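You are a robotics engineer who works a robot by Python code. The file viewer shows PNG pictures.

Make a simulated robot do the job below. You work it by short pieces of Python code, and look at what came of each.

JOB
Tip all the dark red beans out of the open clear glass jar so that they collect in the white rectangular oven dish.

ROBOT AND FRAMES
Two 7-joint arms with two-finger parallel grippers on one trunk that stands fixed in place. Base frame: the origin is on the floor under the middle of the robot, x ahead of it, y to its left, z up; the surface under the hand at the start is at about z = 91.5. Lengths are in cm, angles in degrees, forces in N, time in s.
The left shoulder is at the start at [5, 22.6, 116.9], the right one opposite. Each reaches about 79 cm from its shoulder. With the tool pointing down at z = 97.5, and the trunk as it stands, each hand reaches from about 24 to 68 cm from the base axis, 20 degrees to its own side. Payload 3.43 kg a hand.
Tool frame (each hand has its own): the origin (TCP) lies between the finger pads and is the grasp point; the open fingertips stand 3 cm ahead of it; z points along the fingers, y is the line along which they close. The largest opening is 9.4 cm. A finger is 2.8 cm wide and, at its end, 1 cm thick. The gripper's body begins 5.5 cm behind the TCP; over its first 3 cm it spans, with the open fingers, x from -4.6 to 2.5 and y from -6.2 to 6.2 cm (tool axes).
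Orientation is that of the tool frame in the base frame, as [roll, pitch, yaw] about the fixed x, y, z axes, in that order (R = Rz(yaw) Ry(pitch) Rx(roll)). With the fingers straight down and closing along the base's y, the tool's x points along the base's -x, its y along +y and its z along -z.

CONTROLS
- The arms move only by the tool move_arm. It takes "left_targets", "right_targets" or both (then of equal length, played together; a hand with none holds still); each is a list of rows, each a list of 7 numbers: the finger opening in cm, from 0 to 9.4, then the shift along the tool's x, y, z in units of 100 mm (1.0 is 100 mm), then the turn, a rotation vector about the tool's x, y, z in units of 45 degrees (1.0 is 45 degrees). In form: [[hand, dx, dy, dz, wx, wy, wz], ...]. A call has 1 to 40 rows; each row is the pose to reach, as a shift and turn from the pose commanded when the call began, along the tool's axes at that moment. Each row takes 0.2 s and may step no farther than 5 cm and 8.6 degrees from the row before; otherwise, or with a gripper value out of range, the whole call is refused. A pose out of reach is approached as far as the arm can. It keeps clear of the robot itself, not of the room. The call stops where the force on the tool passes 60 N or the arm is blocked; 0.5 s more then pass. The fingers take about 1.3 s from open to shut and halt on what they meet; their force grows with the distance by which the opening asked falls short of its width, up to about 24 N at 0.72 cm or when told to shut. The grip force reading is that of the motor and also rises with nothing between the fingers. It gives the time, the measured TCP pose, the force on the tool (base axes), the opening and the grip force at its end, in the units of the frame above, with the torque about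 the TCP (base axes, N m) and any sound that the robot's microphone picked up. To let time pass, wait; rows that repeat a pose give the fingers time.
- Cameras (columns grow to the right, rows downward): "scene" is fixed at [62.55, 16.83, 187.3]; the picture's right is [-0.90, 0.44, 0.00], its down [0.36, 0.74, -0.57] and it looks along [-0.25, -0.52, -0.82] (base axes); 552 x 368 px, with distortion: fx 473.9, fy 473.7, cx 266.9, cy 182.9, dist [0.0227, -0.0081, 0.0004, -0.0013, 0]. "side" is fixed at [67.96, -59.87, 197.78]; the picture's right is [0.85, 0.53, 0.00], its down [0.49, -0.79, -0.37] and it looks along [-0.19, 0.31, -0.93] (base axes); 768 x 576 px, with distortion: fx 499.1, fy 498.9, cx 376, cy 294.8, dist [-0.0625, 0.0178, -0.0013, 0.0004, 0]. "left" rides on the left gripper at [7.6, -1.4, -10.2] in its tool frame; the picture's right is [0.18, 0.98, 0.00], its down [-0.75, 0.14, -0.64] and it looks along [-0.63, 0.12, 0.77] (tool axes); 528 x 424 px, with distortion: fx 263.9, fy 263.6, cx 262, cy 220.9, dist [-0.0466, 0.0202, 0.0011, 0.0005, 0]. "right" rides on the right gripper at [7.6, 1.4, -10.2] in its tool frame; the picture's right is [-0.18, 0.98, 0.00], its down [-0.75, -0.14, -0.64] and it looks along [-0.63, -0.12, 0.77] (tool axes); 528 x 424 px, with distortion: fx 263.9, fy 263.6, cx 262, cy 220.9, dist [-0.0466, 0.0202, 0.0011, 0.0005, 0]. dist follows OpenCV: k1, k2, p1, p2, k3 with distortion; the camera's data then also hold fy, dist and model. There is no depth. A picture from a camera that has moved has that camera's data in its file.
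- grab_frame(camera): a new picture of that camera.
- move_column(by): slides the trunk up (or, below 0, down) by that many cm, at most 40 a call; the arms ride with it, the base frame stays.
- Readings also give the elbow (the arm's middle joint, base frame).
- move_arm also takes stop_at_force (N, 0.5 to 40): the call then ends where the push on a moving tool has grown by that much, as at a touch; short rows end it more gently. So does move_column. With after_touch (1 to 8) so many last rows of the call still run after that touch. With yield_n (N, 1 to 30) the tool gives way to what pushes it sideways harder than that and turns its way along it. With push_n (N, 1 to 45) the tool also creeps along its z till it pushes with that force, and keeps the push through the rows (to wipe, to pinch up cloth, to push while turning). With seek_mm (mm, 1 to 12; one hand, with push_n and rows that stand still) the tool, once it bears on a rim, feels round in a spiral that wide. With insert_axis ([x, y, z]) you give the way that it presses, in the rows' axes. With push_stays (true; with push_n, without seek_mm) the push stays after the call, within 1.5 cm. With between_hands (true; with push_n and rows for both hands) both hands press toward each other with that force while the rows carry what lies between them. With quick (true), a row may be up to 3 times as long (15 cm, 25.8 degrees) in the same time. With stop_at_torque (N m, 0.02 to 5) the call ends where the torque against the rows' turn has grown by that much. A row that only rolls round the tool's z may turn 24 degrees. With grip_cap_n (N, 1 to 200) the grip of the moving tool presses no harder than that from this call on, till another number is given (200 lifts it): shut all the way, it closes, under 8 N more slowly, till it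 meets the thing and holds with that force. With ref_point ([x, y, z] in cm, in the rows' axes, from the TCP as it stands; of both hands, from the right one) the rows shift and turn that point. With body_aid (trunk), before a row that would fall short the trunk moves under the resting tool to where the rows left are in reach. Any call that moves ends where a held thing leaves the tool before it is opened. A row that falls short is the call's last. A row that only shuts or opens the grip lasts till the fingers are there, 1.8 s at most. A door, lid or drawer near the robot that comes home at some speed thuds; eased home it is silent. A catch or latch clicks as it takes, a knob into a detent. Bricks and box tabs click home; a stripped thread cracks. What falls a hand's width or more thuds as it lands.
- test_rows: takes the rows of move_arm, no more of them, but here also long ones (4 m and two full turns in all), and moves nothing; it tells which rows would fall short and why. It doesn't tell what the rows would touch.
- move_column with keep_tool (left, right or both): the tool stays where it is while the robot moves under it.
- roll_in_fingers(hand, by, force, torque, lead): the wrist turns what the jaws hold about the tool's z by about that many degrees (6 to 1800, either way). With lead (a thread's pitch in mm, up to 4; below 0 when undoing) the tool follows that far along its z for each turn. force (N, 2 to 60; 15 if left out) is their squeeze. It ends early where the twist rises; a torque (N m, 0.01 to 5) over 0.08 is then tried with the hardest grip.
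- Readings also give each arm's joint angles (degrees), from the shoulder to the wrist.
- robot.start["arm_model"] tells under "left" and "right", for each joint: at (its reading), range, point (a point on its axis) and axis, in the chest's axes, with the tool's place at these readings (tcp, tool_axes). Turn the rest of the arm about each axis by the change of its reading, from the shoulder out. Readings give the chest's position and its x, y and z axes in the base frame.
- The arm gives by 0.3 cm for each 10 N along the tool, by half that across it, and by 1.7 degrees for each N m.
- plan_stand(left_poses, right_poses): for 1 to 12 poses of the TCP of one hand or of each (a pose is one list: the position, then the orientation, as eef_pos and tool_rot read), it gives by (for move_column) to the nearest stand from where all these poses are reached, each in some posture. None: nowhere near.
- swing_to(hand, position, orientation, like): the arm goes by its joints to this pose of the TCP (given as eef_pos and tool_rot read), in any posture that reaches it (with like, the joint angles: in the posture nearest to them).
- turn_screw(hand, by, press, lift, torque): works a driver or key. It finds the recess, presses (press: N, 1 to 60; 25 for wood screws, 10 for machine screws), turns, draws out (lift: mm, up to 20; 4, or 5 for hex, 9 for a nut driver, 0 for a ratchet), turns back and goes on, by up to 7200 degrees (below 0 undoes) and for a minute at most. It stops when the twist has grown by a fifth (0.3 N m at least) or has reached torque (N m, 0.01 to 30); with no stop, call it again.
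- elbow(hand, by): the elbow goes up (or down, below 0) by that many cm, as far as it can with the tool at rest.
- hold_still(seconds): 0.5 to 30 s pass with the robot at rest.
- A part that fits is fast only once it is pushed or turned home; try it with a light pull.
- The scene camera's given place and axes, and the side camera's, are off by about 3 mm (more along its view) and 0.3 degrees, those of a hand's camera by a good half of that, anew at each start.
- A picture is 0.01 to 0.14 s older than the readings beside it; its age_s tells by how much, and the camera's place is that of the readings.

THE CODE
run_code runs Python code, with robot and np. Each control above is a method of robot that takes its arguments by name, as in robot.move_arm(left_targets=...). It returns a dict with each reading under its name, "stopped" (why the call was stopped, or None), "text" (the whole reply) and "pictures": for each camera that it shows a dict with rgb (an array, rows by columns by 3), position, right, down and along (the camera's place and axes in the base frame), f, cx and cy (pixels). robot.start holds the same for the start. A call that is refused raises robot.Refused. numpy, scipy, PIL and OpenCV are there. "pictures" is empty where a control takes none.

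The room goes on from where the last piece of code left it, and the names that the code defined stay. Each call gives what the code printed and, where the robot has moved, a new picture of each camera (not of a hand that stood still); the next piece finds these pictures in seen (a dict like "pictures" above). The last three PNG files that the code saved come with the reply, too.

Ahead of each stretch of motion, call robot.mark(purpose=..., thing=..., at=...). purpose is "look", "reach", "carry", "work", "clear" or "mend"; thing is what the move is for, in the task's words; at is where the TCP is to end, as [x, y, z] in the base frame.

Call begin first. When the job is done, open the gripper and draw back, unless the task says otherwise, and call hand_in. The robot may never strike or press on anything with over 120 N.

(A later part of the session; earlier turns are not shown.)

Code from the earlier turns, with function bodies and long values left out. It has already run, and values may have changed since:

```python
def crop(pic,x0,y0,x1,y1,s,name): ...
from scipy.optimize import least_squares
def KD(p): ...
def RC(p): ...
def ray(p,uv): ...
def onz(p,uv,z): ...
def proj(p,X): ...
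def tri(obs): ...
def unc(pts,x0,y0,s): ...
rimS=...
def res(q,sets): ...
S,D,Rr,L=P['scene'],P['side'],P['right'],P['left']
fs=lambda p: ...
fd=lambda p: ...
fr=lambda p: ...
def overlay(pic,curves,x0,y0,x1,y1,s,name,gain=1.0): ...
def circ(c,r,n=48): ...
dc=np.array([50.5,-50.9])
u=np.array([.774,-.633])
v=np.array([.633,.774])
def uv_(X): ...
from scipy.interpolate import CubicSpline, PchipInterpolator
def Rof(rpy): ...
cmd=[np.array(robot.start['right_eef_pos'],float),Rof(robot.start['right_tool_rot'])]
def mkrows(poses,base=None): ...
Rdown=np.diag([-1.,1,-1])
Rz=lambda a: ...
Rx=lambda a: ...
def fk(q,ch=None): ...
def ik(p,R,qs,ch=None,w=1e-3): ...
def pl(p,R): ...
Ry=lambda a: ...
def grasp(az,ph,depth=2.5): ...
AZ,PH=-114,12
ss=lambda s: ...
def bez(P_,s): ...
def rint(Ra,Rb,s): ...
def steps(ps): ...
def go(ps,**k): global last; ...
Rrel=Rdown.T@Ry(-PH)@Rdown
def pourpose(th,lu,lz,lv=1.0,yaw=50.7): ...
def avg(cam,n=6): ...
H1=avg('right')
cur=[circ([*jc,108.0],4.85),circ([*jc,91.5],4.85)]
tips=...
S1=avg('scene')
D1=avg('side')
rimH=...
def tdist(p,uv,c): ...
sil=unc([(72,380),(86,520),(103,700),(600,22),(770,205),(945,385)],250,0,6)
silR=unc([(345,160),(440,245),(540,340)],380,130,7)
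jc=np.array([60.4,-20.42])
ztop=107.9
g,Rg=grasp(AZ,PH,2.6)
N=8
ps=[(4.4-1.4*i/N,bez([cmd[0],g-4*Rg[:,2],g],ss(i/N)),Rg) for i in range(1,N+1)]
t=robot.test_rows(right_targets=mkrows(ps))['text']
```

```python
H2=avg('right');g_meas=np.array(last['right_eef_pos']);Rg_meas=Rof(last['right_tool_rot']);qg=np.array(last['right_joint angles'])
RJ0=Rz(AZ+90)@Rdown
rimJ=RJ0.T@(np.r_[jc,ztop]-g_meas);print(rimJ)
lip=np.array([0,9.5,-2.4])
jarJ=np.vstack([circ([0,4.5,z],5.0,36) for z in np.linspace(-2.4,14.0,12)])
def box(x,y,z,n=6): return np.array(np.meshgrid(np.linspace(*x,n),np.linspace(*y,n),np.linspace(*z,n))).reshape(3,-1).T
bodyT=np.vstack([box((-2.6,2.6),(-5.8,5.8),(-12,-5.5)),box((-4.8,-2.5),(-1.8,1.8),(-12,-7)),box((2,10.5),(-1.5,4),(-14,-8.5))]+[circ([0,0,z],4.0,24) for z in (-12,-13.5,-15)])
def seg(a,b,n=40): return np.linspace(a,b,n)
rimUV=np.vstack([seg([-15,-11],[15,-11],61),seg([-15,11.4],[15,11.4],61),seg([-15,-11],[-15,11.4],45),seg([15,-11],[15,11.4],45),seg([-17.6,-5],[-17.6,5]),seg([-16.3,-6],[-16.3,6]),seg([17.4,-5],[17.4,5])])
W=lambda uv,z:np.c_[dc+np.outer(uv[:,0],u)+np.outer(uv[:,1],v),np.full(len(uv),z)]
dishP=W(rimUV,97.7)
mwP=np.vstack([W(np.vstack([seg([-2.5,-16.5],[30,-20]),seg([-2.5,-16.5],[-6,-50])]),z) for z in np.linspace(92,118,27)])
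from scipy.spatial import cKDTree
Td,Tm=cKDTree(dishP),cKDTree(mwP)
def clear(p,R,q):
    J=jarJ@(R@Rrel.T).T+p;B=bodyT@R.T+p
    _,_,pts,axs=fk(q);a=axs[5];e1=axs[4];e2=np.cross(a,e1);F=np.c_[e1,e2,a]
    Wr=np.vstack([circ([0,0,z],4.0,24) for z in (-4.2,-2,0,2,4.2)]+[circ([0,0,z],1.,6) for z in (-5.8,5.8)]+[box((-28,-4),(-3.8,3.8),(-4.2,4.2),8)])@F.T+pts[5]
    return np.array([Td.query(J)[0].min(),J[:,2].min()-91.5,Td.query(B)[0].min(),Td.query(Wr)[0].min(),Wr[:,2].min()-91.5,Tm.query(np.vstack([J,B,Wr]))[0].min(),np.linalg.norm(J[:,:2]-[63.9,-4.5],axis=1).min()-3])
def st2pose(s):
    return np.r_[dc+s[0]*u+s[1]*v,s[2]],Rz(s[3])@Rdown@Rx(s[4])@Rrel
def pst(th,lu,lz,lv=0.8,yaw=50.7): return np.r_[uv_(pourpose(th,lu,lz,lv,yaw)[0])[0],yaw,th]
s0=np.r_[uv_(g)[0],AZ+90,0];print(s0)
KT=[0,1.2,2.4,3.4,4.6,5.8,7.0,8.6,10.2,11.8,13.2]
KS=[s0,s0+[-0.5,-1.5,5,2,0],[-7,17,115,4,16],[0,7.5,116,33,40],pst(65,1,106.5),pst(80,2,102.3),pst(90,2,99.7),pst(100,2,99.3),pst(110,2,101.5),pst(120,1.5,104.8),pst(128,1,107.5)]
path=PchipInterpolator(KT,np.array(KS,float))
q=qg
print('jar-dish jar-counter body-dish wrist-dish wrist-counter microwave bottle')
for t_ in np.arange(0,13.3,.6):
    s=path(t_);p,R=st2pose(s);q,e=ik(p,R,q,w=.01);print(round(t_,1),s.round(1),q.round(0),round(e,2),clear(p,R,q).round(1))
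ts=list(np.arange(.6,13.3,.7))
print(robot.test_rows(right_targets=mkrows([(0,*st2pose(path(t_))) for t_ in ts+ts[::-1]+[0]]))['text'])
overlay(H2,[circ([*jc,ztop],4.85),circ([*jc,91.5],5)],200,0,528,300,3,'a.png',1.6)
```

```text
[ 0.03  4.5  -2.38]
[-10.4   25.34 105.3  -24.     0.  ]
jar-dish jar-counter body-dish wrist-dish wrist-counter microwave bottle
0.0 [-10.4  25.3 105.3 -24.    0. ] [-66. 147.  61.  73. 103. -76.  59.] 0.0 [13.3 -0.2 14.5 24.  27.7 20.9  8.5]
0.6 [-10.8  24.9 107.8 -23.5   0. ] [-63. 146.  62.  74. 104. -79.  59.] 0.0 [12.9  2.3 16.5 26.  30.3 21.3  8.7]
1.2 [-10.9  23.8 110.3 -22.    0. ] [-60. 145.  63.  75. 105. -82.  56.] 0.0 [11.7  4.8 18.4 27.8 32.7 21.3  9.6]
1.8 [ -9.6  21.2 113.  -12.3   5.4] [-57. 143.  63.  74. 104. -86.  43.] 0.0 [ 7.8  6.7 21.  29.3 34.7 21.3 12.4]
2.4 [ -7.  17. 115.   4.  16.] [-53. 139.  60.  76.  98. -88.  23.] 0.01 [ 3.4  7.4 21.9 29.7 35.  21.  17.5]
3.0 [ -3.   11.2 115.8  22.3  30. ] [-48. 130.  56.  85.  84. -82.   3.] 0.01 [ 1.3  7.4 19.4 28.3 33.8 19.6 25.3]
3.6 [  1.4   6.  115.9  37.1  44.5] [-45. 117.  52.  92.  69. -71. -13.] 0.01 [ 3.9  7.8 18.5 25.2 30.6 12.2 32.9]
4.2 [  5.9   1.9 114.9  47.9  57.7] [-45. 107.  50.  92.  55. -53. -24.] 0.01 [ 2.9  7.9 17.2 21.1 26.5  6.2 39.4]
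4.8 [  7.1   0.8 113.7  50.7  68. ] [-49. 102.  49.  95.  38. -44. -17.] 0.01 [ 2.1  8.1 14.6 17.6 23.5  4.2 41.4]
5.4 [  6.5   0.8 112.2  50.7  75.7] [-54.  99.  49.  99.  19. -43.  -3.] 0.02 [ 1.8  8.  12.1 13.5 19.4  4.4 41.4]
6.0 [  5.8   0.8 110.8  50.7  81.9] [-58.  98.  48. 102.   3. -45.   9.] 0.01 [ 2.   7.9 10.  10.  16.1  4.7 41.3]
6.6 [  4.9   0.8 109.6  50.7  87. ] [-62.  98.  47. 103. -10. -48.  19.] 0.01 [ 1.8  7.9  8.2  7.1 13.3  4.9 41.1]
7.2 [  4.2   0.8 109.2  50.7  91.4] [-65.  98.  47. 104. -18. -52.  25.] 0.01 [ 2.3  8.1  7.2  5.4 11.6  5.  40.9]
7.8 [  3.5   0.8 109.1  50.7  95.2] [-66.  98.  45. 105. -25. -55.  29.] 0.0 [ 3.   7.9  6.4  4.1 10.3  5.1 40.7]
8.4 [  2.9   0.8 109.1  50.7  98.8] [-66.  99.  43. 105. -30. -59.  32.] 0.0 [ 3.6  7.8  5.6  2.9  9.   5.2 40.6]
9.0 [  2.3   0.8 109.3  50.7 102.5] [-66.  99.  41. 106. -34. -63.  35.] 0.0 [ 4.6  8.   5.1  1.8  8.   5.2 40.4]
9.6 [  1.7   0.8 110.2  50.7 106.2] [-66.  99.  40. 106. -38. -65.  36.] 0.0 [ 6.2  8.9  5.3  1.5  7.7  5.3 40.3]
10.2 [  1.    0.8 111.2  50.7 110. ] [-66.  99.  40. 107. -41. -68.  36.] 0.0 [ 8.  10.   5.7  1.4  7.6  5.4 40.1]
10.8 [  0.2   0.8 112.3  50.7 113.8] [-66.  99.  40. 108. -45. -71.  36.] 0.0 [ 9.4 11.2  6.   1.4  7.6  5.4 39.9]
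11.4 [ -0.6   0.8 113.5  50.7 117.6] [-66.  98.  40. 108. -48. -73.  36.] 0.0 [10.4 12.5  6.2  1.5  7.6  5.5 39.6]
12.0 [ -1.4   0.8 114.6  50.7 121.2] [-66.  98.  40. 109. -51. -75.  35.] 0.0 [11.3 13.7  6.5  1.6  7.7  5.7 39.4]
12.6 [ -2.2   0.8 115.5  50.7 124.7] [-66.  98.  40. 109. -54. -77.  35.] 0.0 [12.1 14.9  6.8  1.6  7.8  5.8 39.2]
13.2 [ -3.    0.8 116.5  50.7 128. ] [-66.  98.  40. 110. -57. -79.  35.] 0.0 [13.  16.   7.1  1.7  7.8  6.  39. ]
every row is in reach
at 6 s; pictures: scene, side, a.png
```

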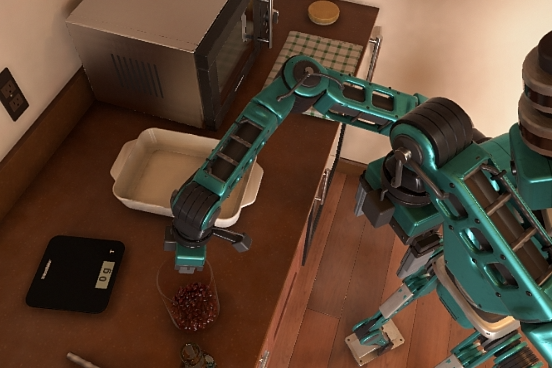

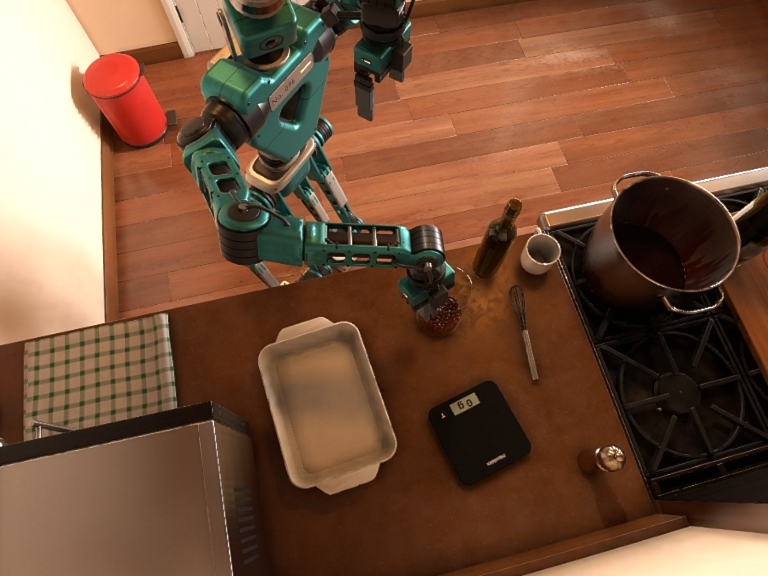

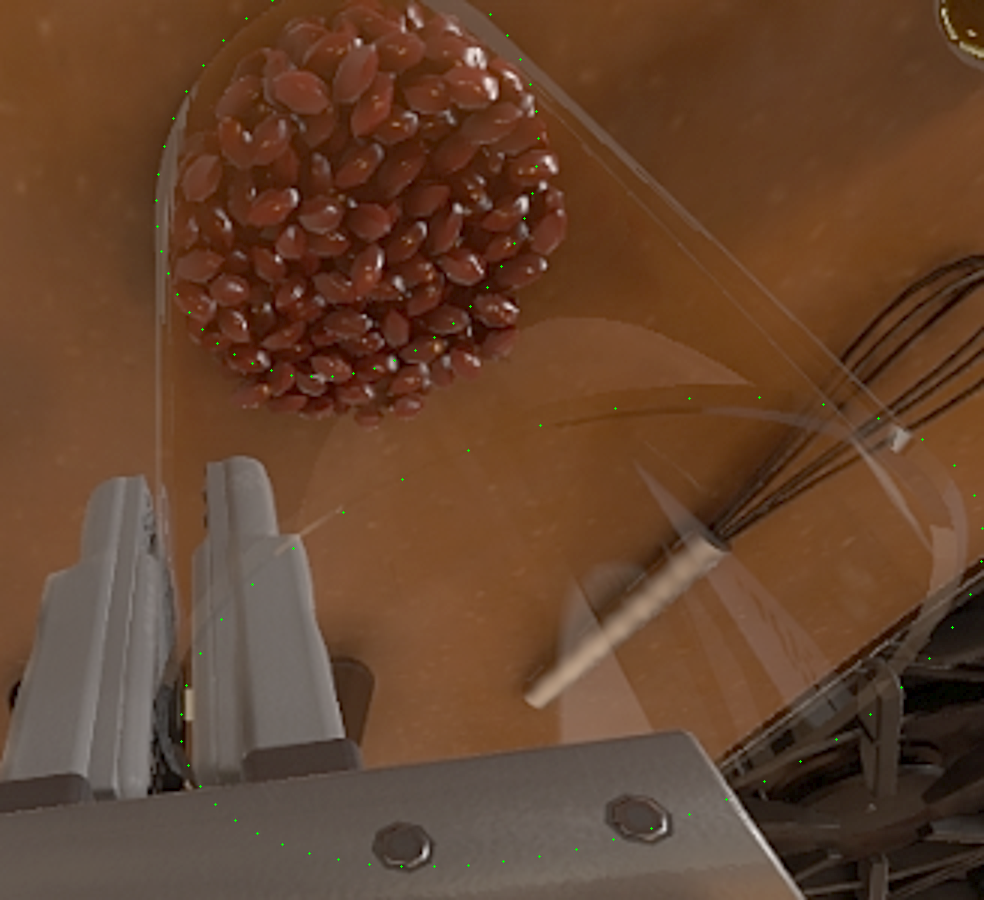

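```python
dc=np.array([50.45,-50.35]);dishP=W(rimUV,97.7);Td=cKDTree(dishP)
s0=np.r_[uv_(g)[0],AZ+90,0]
s1=s0+[-0.5,-1.2,5,1.5,0]
robot.mark(purpose='carry',thing='open clear glass jar',at=[float(x) for x in st2pose(pst(65,1,107.5))[0]])
N=7
ps=[]
for i in range(1,N+1):
    a=ss(i/N);ps.append((0,*st2pose(bez([s0,s0+[0,0,2.5,0,0],s1],a))))
go(ps)
H3=avg('right')
def jarcurves():
    R=Rof(last['right_tool_rot'])@Rg_meas.T;p=np.array(last['right_eef_pos'])
    return [(c-g_meas)@R.T+p for c in (circ([*jc,ztop],4.85),circ([*jc,91.5],5))]
overlay(H3,jarcurves(),200,0,528,300,3,'a.png',1.6)
```

```text
t: 7.9
right_eef_pos: [57.5, -25.37, 110.37]
right_tool_rot: [-180.0, 11.7, 157.6]
right_force: [-0.2, 0.6, -5.9]
right_moment: [-0.23, 0.08, -0.02]
right_gripper_width: 0.99
right_grip_force: 24.4
right_joint angles: [-61.4, 145.3, 64.3, 73.3, 104.8, -82.4, 56.2]
right_elbow: [28.25, -38.25, 128.71]
right joints allow a turn about the tool's z of: [110.0, -230.0]
trunk travel left (down, up): [-19.6, 7.0]
chest position: [0.13, 0.01, 117.02]
chest axes: [[1.0, 0.0, -0.0006], [0.0, 1.0, 0.0002], [0.0006, -0.0002, 1.0]]
cmd [ 57.35 -25.31 110.3  180.    12.   157.5 ]
at 8 s; pictures: scene, right, side, a.png
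```

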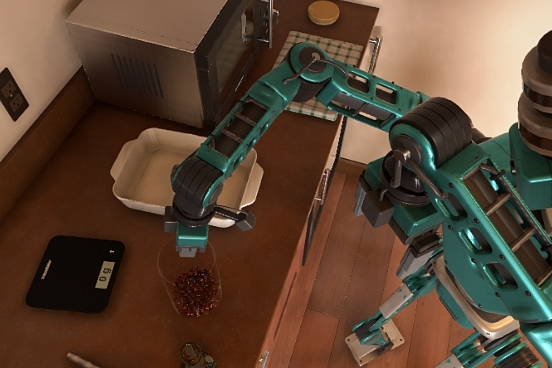

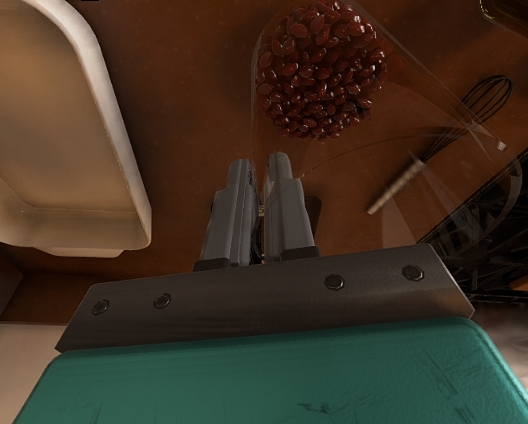

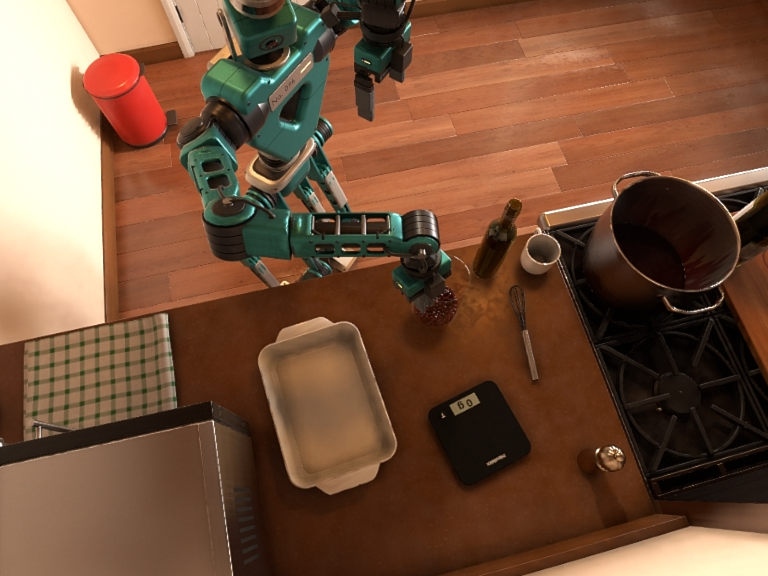

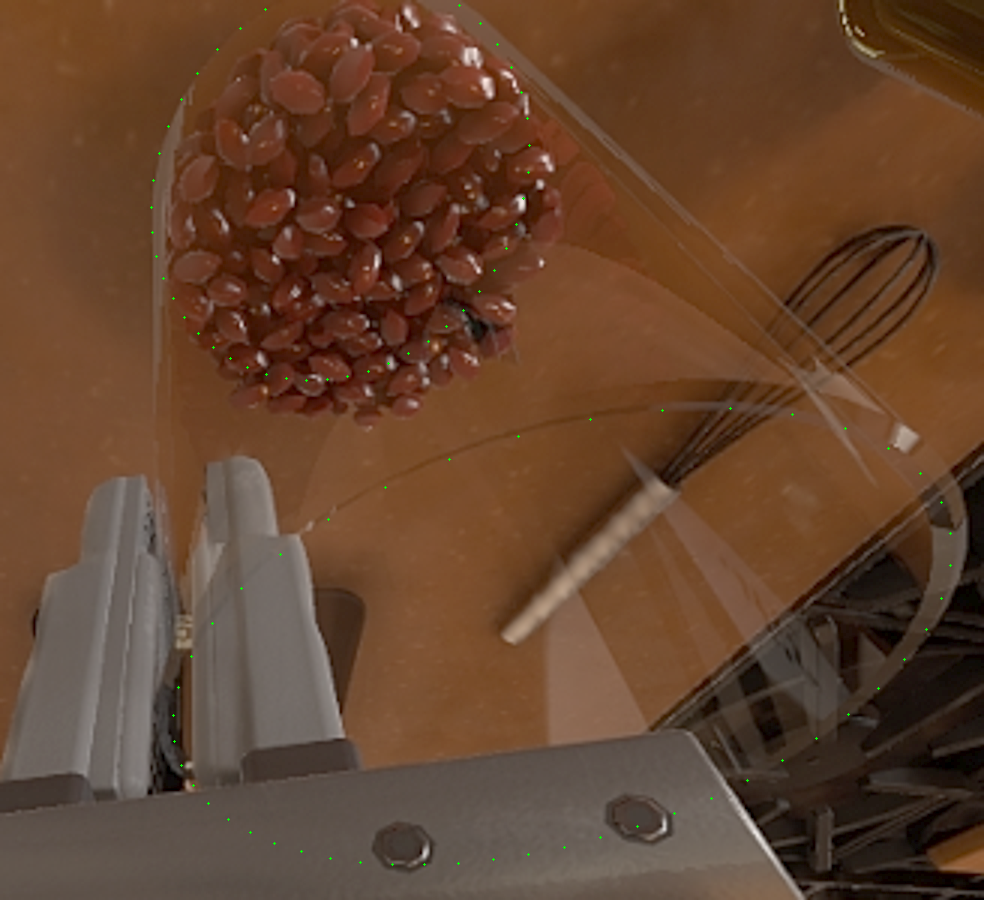

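```python
s2=pst(68,1.5,106.3,0.5)
carry=PchipInterpolator([0,.22,.45,.72,1],np.array([s1,[-8.5,19.5,115.2,-6,9],[-3.5,11.8,117.2,19,27],[2.5,4.5,116.6,41,47],s2],float))
N=22
ps=[(0,*st2pose(carry(ss(i/N)))) for i in range(1,N+1)]
q=np.array(last['right_joint angles']);C=[]
for _,p,R in ps:
    q,e=ik(p,R,q,w=.01);C.append(clear(p,R,q))
C=np.array(C);print(C.min(0),C[:,0],steps(ps))
t=robot.test_rows(right_targets=mkrows(ps))['text'];print(t)
if t.startswith('every') and C.min()>1.8:
    go(ps)
    H4=avg('right');overlay(H4,jarcurves(),200,0,528,300,3,'a.png',1.6)
    S4=avg('scene');overlay(S4,jarcurves(),90,50,290,240,5,'b.png',1.3)
```

```text
[ 2.44  4.95 15.11 17.95 24.01  4.45  9.43] [11.55 11.21 10.53  9.59  8.42  7.08  5.75  4.65  3.79  2.99  2.63  3.07
  4.09  5.13  6.    5.19  3.81  2.77  2.44  2.62  2.61  2.55] (np.float64(2.8716120864303227), np.float64(9.298928123279364))
every row is in reach
Traceback (most recent call last):
  File "code16", line 12, in <module>
    go(ps)
    ~~^^^^
  File "code10", line 15, in go
    last=robot.move_arm(right_targets=mkrows(ps),**k)
Refused: row 9 steps farther than a row can; nothing moved
at 8 s; pictures: scene, side
```

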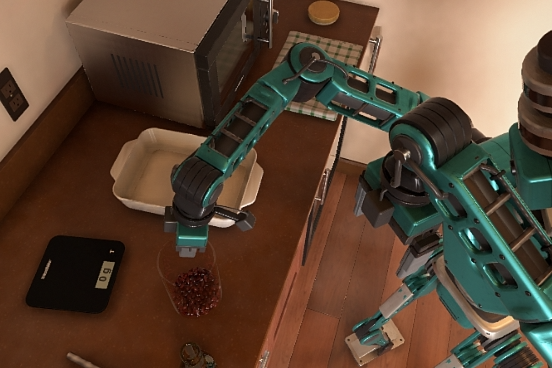

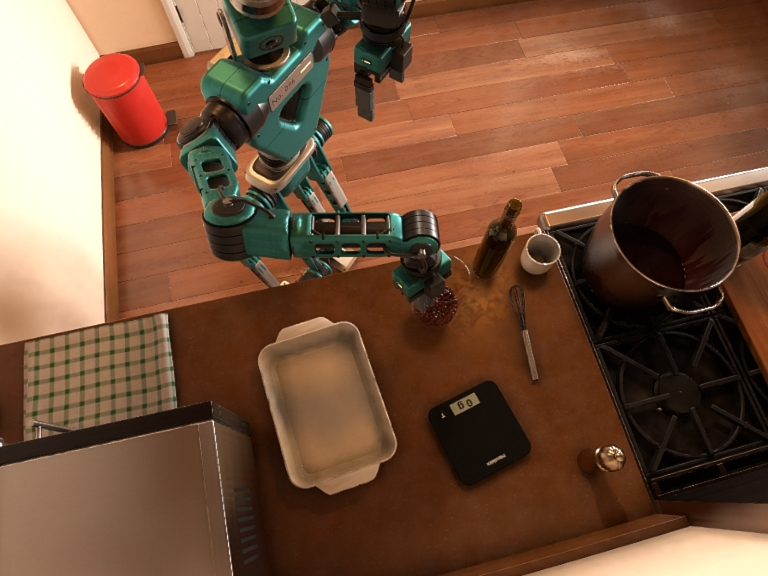

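```python
N=28
ps=[(0,*st2pose(carry(ss(i/N)))) for i in range(1,N+1)]
print(steps(ps))
go(ps)
H4=avg('right');overlay(H4,jarcurves(),200,0,528,300,3,'a.png',1.6)
S4=avg('scene');overlay(S4,jarcurves(),90,50,290,240,5,'b.png',1.3)
```

```text
(np.float64(2.315005502868894), np.float64(7.474780861164126))
t: 14.6
right_eef_pos: [56.41, -54.61, 114.32]
right_tool_rot: [-111.9, 4.8, -118.3]
right_force: [0.1, 0.9, -4.8]
right_moment: [0.22, 0.27, 0.01]
right_gripper_width: 0.98
right_grip_force: 23.8
right_joint angles: [-46.8, 102.1, 47.9, 95.2, 39.6, -45.0, -18.1]
right_elbow: [11.85, -51.87, 121.29]
right joints allow a turn about the tool's z of: [190.0, -240.0]
trunk travel left (down, up): [-19.6, 7.0]
chest position: [-0.01, -0.07, 116.84]
chest axes: [[1.0, 0.0, -0.0005], [0.0, 1.0, 0.0006], [0.0005, -0.0006, 1.0]]
cmd [  56.4   -54.57  114.21 -111.56    4.47 -118.15]
at 15 s; pictures: scene, right, side, a.png, b.png
```

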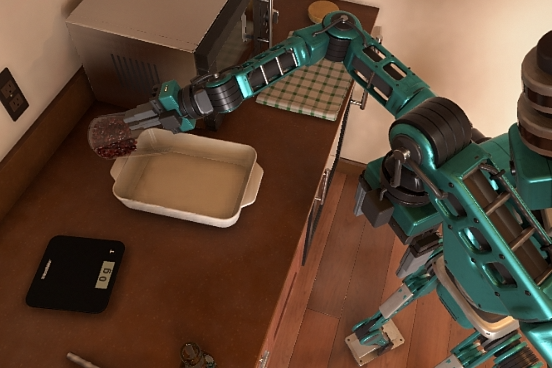

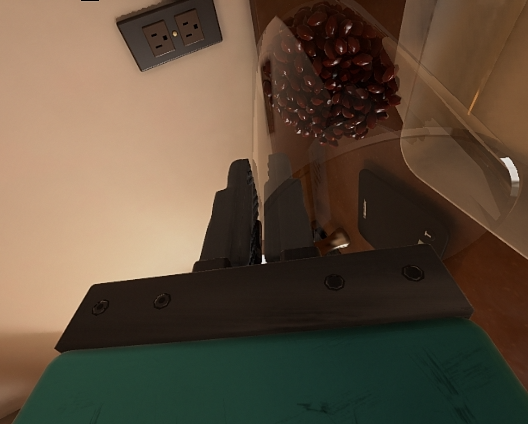

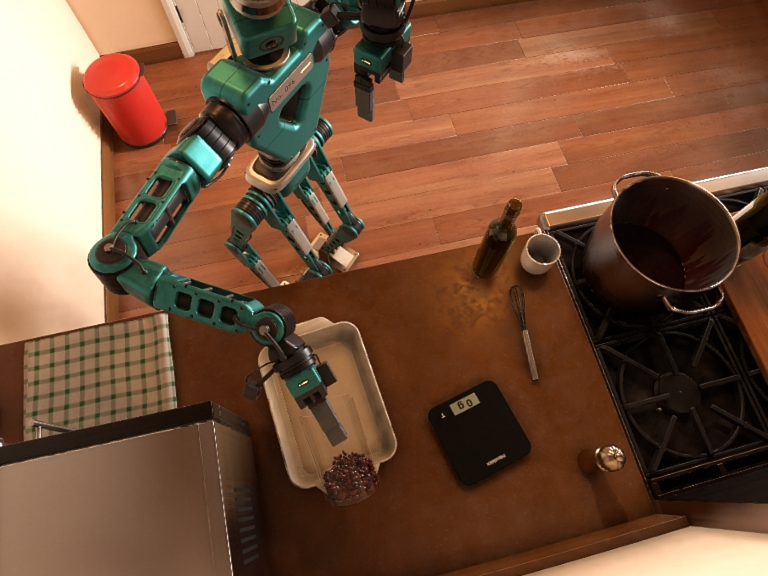

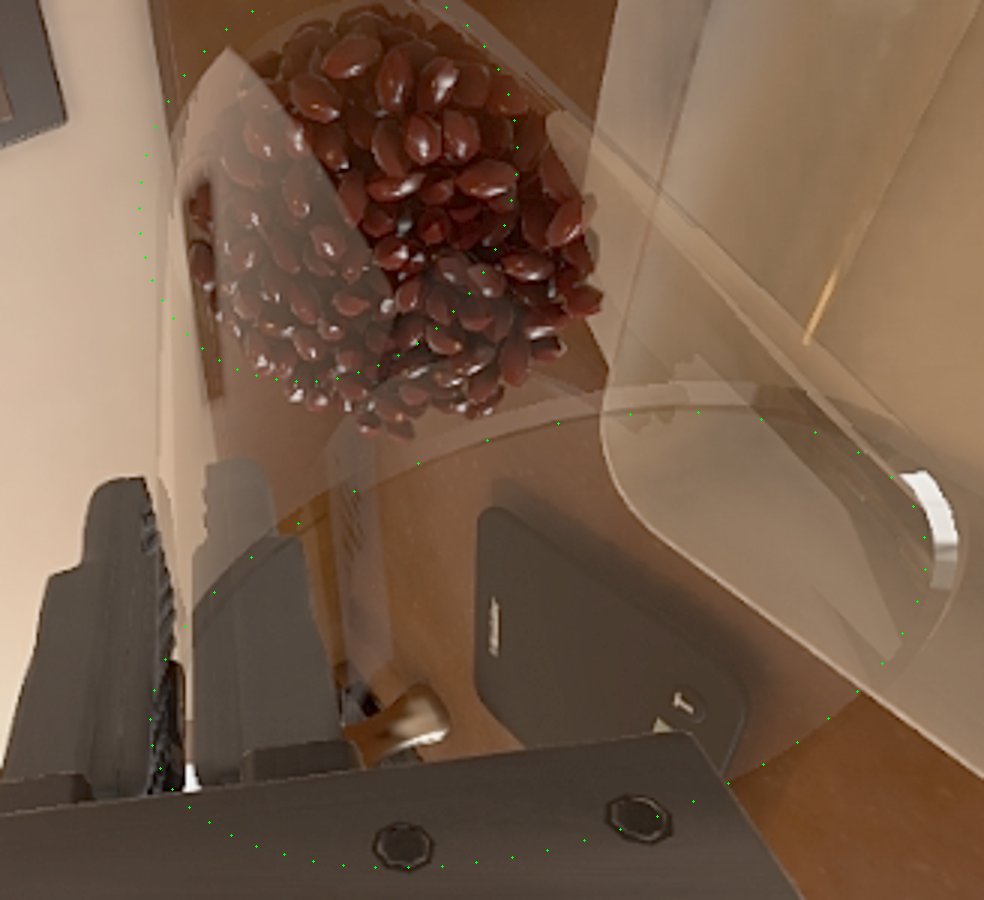

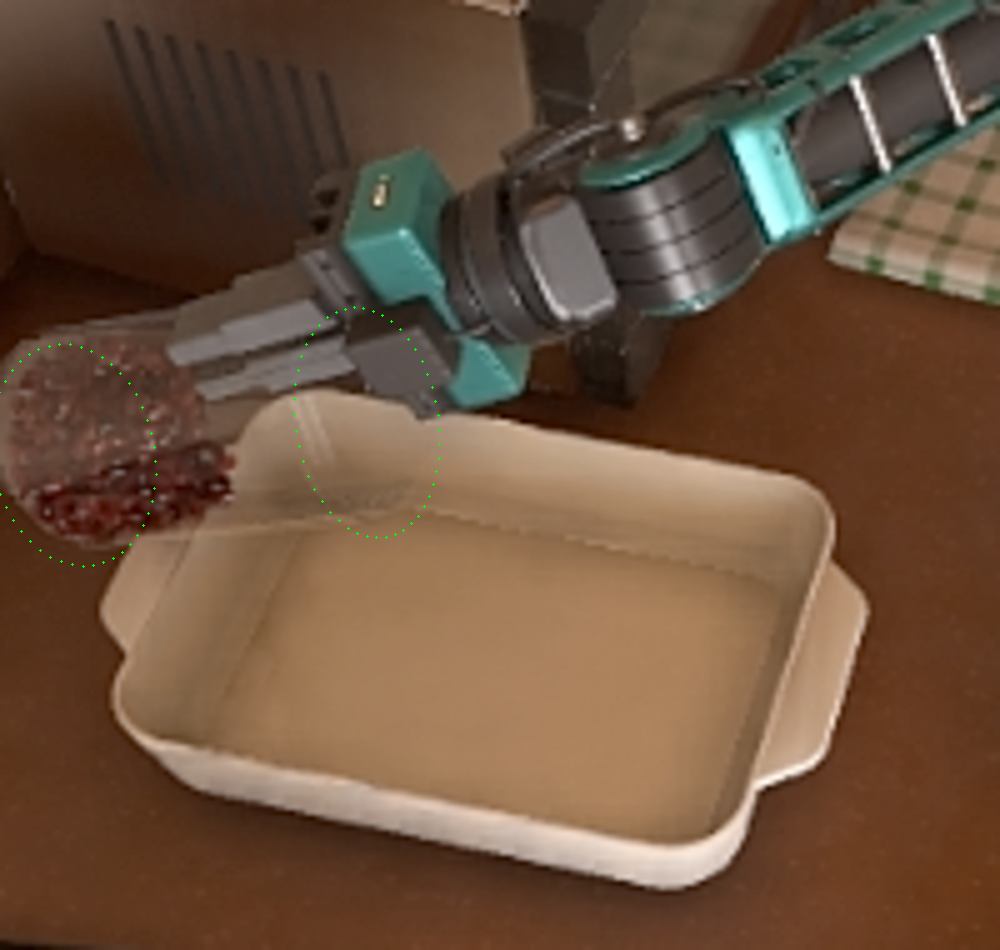

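```python
lzf=PchipInterpolator([68,80,90,100,110,120,130,140],[106.3,102.9,100.3,99.7,101.8,105.0,108.3,111.6])
luf=PchipInterpolator([68,90,110,120,130,140],[1.5,2,2,1.5,0.5,-0.5])
pp=lambda th:st2pose(pst(th,float(luf(th)),float(lzf(th)),0.5))
robot.mark(purpose='work',thing='tip the dark red beans from the jar into the white oven dish',at=[float(x) for x in pp(125)[0]])
thf=PchipInterpolator([0,1,8,14,24,25],[68,69.2,84,93,102.5,103])
ps=[(0,*pp(float(thf(i)))) for i in range(1,26)]
print(steps(ps),robot.test_rows(right_targets=mkrows(ps))['text'])
go(ps)
H5=avg('right');overlay(H5,jarcurves(),200,0,528,300,3,'a.png',1.6)
S5=avg('scene');overlay(S5,[],90,70,290,250,5,'b.png',1.3)
```

```text
(np.float64(0.5780164165787223), np.float64(2.3711805952623672)) every row is in reach
t: 19.9
right_eef_pos: [52.54, -51.41, 109.87]
right_tool_rot: [-77.6, -2.7, -117.5]
right_force: [0.4, 1.0, -5.9]
right_moment: [0.34, 0.38, 0.01]
right_gripper_width: 0.98
right_grip_force: 24.0
right_joint angles: [-50.8, 102.9, 23.0, 107.2, -32.3, -65.6, 38.1]
right_elbow: [12.19, -51.95, 120.39]
right joints allow a turn about the tool's z of: [140.0, -250.0]
trunk travel left (down, up): [-19.6, 7.0]
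chest position: [0.05, -0.05, 117.04]
chest axes: [[1.0, 0.0, -0.0005], [0.0, 1.0, 0.0006], [0.0005, -0.0006, 1.0]]
cmd [  52.47  -51.36  109.79  -77.27   -2.68 -117.6 ]
at 20 s; pictures: scene, right, side, a.png, b.png
```

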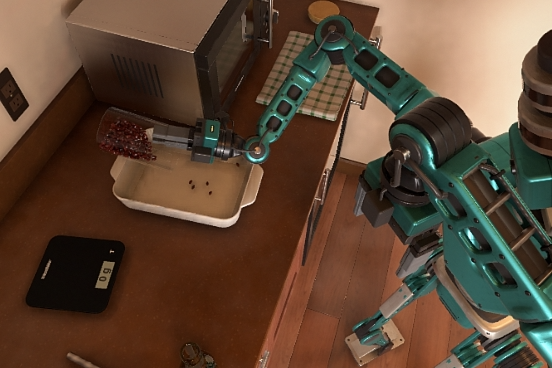

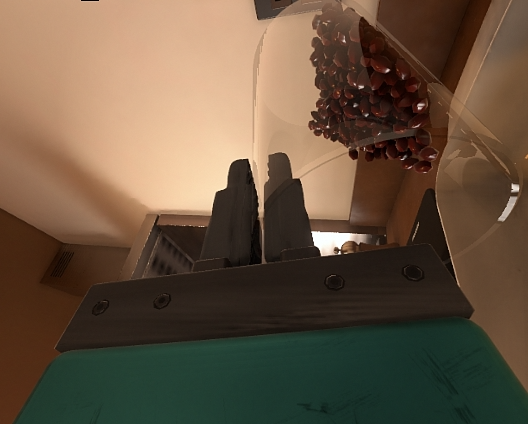

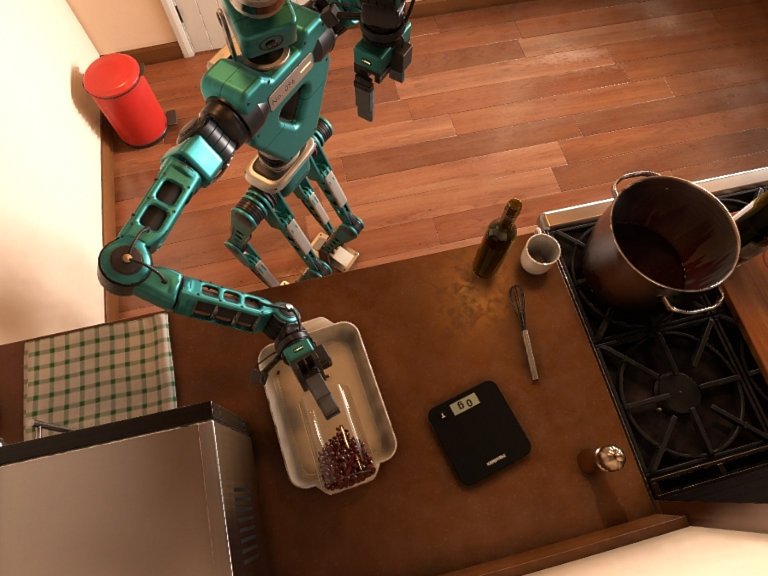

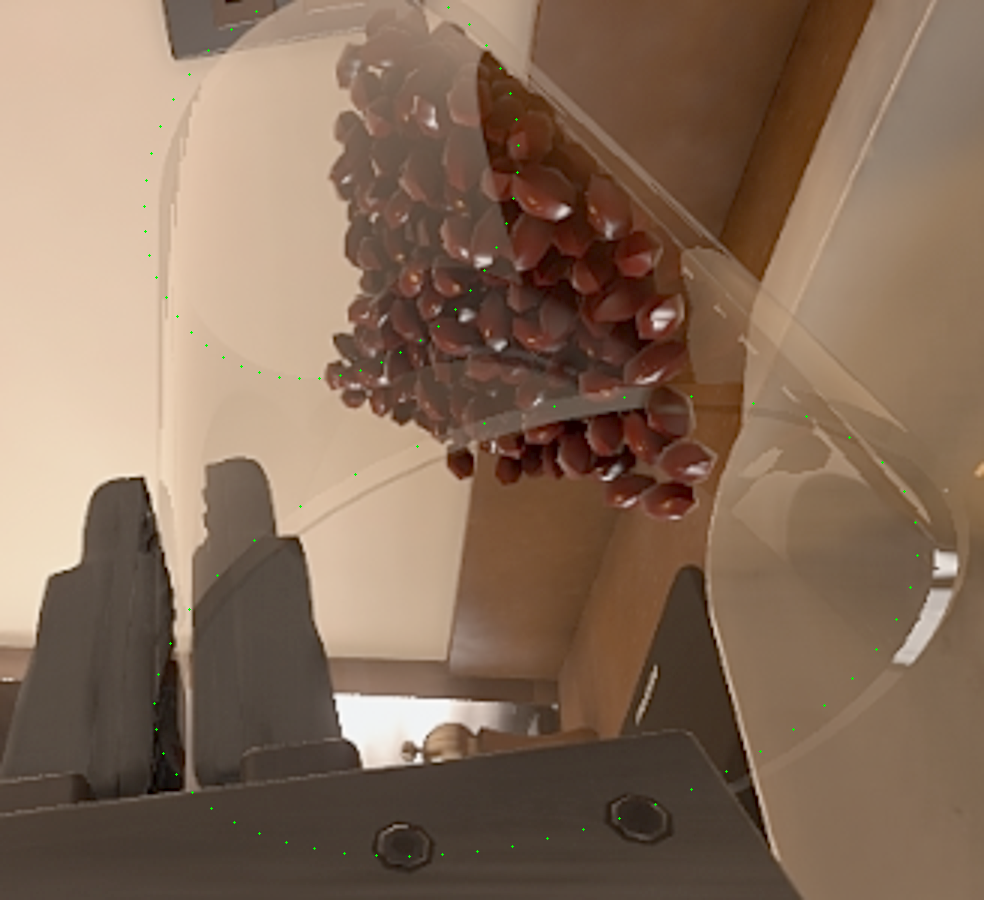

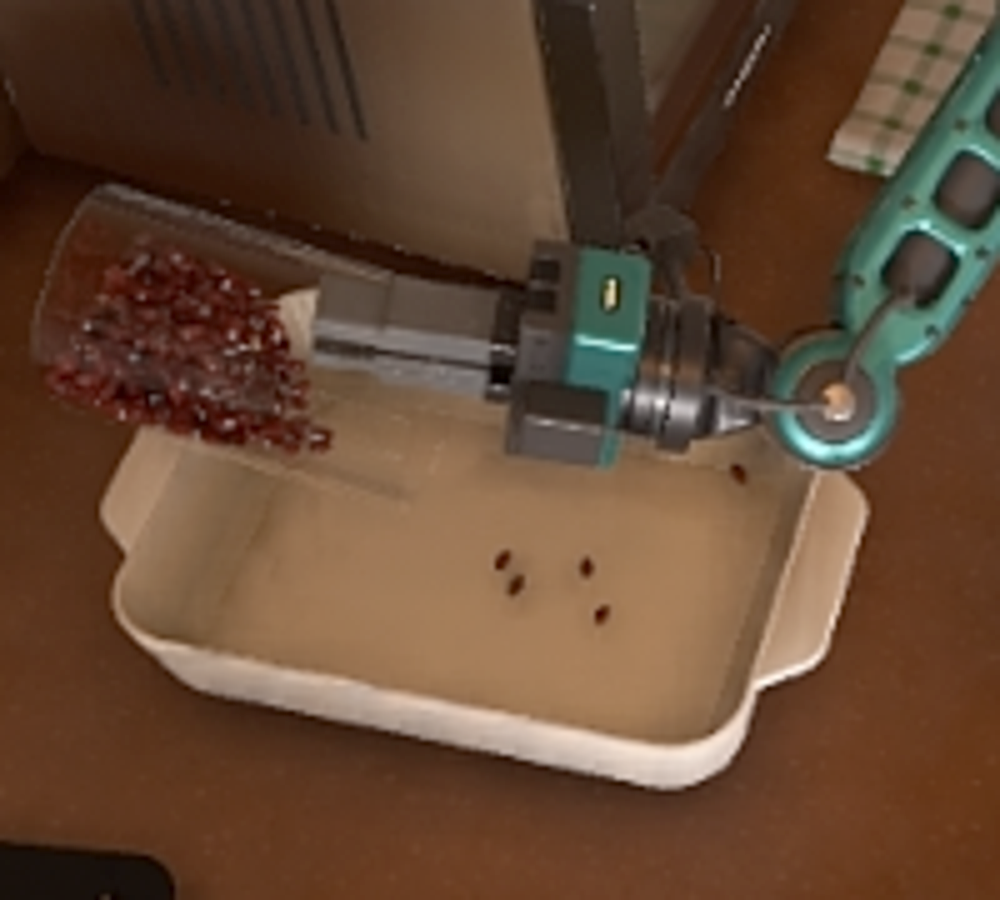

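```python
luf=PchipInterpolator([68,90,103,112,120,130,140],[1.5,2,2,3,3,2.5,2])
thf=PchipInterpolator([0,2,30,32],[103,104.2,120.3,121])
ps=[(0,*pp(float(thf(i)))) for i in range(1,33)]
q=np.array(last['right_joint angles']);C=[]
for _,p,R in ps[::3]:
    q,e=ik(p,R,q,w=.01);C.append(clear(p,R,q))
C=np.array(C);print(C.min(0))
t=robot.test_rows(right_targets=mkrows(ps))['text'];print(steps(ps),t)
if t.startswith('every') and C.min()>1.2:
    go(ps)
    H5=avg('right');overlay(H5,jarcurves(),200,0,528,300,3,'a.png',1.6)
    S5=avg('scene');overlay(S5,[],90,60,290,250,5,'b.png',1.3)
```

```text
[ 5.4   8.61  5.53  1.63  7.82  5.33 39.84]
(np.float64(0.20480139563049213), np.float64(0.6316351035844313)) every row is in reach
t: 27.8
right_eef_pos: [50.86, -49.99, 114.75]
right_tool_rot: [-59.7, -5.9, -118.8]
right_force: [0.4, 0.5, -4.2]
right_moment: [0.22, 0.27, -0.02]
right_gripper_width: 0.98
right_grip_force: 24.1
right_joint angles: [-52.2, 103.6, 23.1, 106.6, -46.8, -77.6, 40.4]
right_elbow: [12.4, -51.92, 120.28]
right joints allow a turn about the tool's z of: [130.0, -250.0]
trunk travel left (down, up): [-19.6, 7.0]
chest position: [0.04, -0.03, 117.04]
chest axes: [[1.0, 0.0, -0.0004], [0.0, 1.0, 0.0003], [0.0004, -0.0003, 1.0]]
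cmd [  50.89  -50.06  114.71  -59.56   -6.15 -118.97]
at 28 s; pictures: scene, right, side, a.png, b.png
```

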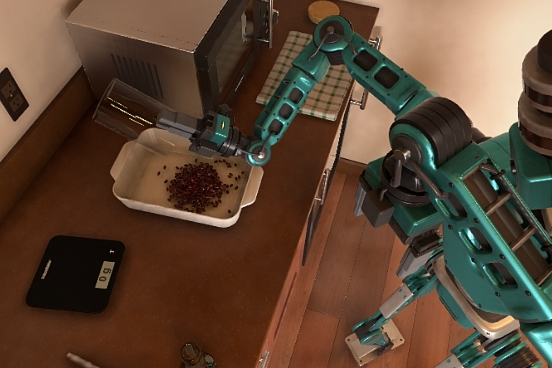

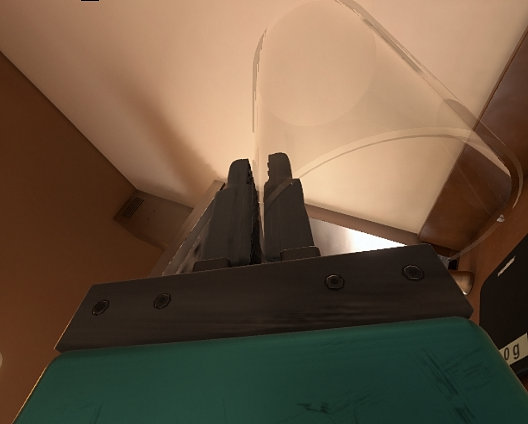

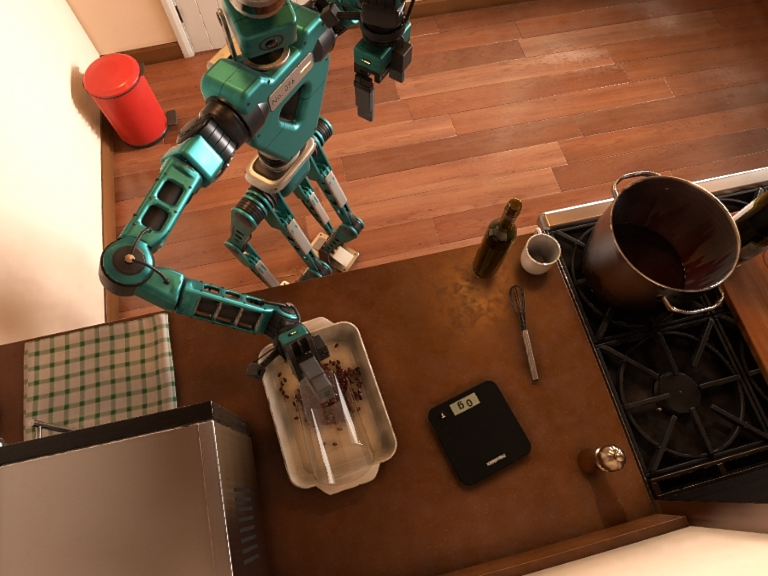

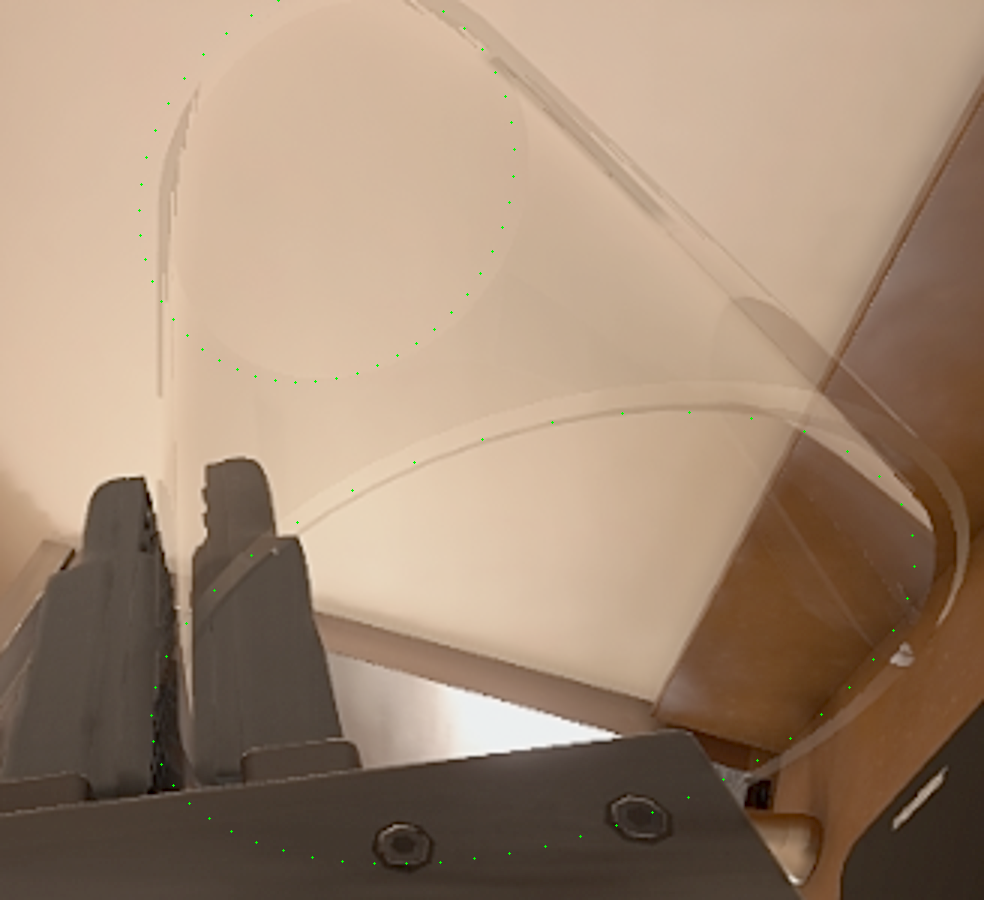

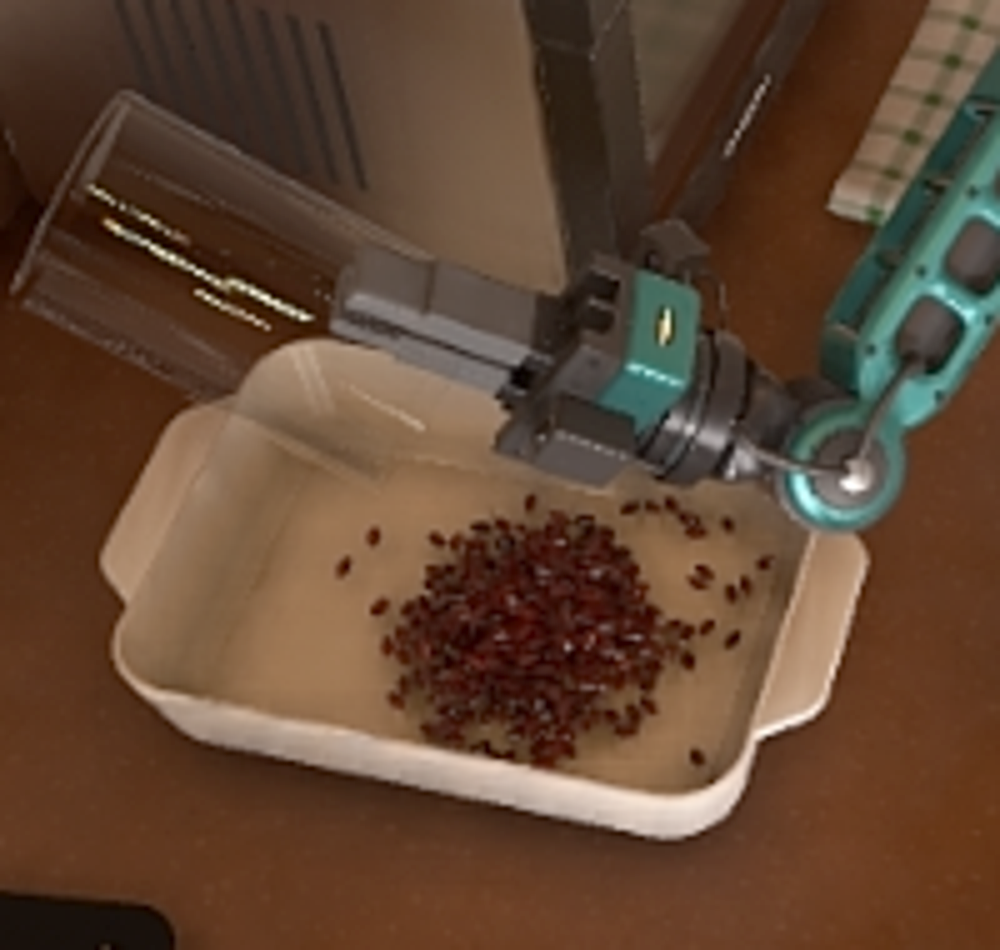

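```python
s3=pst(121,float(luf(121)),float(lzf(121)),0.5)
gp=g+[-0.4,-0.25,0]
sE=np.r_[uv_(gp)[0],AZ+90,0];sA=sE+[0,0,1.6,0,0]
back=PchipInterpolator([0,.2,.4,.58,.76,.88,1],np.array([s3,[0.5,2.5,116.2,47,88],[-1,7,117.2,34,56],[-4.5,13,117.3,15,29],[-8.5,19.8,115,-8,9],sE+[-0.2,-1.2,5.5,3,1],sA],float))
def trap(s,a=.22):
    vm=1/(1-a)
    return vm*s*s/(2*a) if s<a else (1-vm*(1-s)**2/(2*a) if s>1-a else vm*(s-a/2))
N=33
ps=[(0,*st2pose(back(trap(i/N)))) for i in range(1,N+1)]
q=np.array(last['right_joint angles']);C=[]
for _,p,R in ps:
    q,e=ik(p,R,q,w=.01);C.append(clear(p,R,q))
C=np.array(C);print(C.min(0),C[:,0])
rows=np.array(mkrows(ps));print(np.linalg.norm(np.diff(rows[:,4:],axis=0),axis=1).max()*45)
t=robot.test_rows(right_targets=mkrows(ps+[(0,gp+[0,0,-.2],Rg)]))['text'];print(steps(ps),t)
if t.startswith('every') and C[:,0].min()>2 and C.min()>1.2 and steps(ps)[1]<8.4:
    robot.mark(purpose='carry',thing='open clear glass jar',at=[float(x) for x in gp])
    go(ps)
    H6=avg('right');overlay(H6,jarcurves(),200,0,528,300,3,'a.png',1.6)
```

```text
[2.76 1.4  7.49 1.9  8.09 5.46 8.81] [11.55 11.55 11.53 11.52 11.5  11.45 10.66  9.54  8.31  7.5   7.31  7.8
  6.9   5.72  4.52  3.45  2.76  2.77  3.32  3.95  4.56  5.14  6.14  7.53
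  9.23 10.7  11.41 11.91 12.22 12.38 12.44 12.46 12.47]
7.444801732848249
(np.float64(2.0765492365959597), np.float64(7.324302123541686)) every row is in reach
t: 34.7
right_eef_pos: [58.2, -25.0, 107.08]
right_tool_rot: [179.8, 11.7, 155.9]
right_force: [-0.2, 0.7, -3.7]
right_moment: [-0.16, 0.04, 0.04]
right_gripper_width: 0.94
right_grip_force: 23.9
right_joint angles: [-62.6, 146.9, 59.7, 73.2, 106.1, -77.2, 58.3]
right_elbow: [28.85, -37.78, 128.18]
right joints allow a turn about the tool's z of: [110.0, -230.0]
trunk travel left (down, up): [-19.6, 7.0]
chest position: [0.01, 0.04, 116.81]
chest axes: [[1.0, 0.0, -0.0003], [0.0, 1.0, 0.0001], [0.0003, -0.0001, 1.0]]
cmd [ 58.09 -24.95 106.9  180.    12.   156.  ]
at 35 s; pictures: scene, right, side, a.png
```

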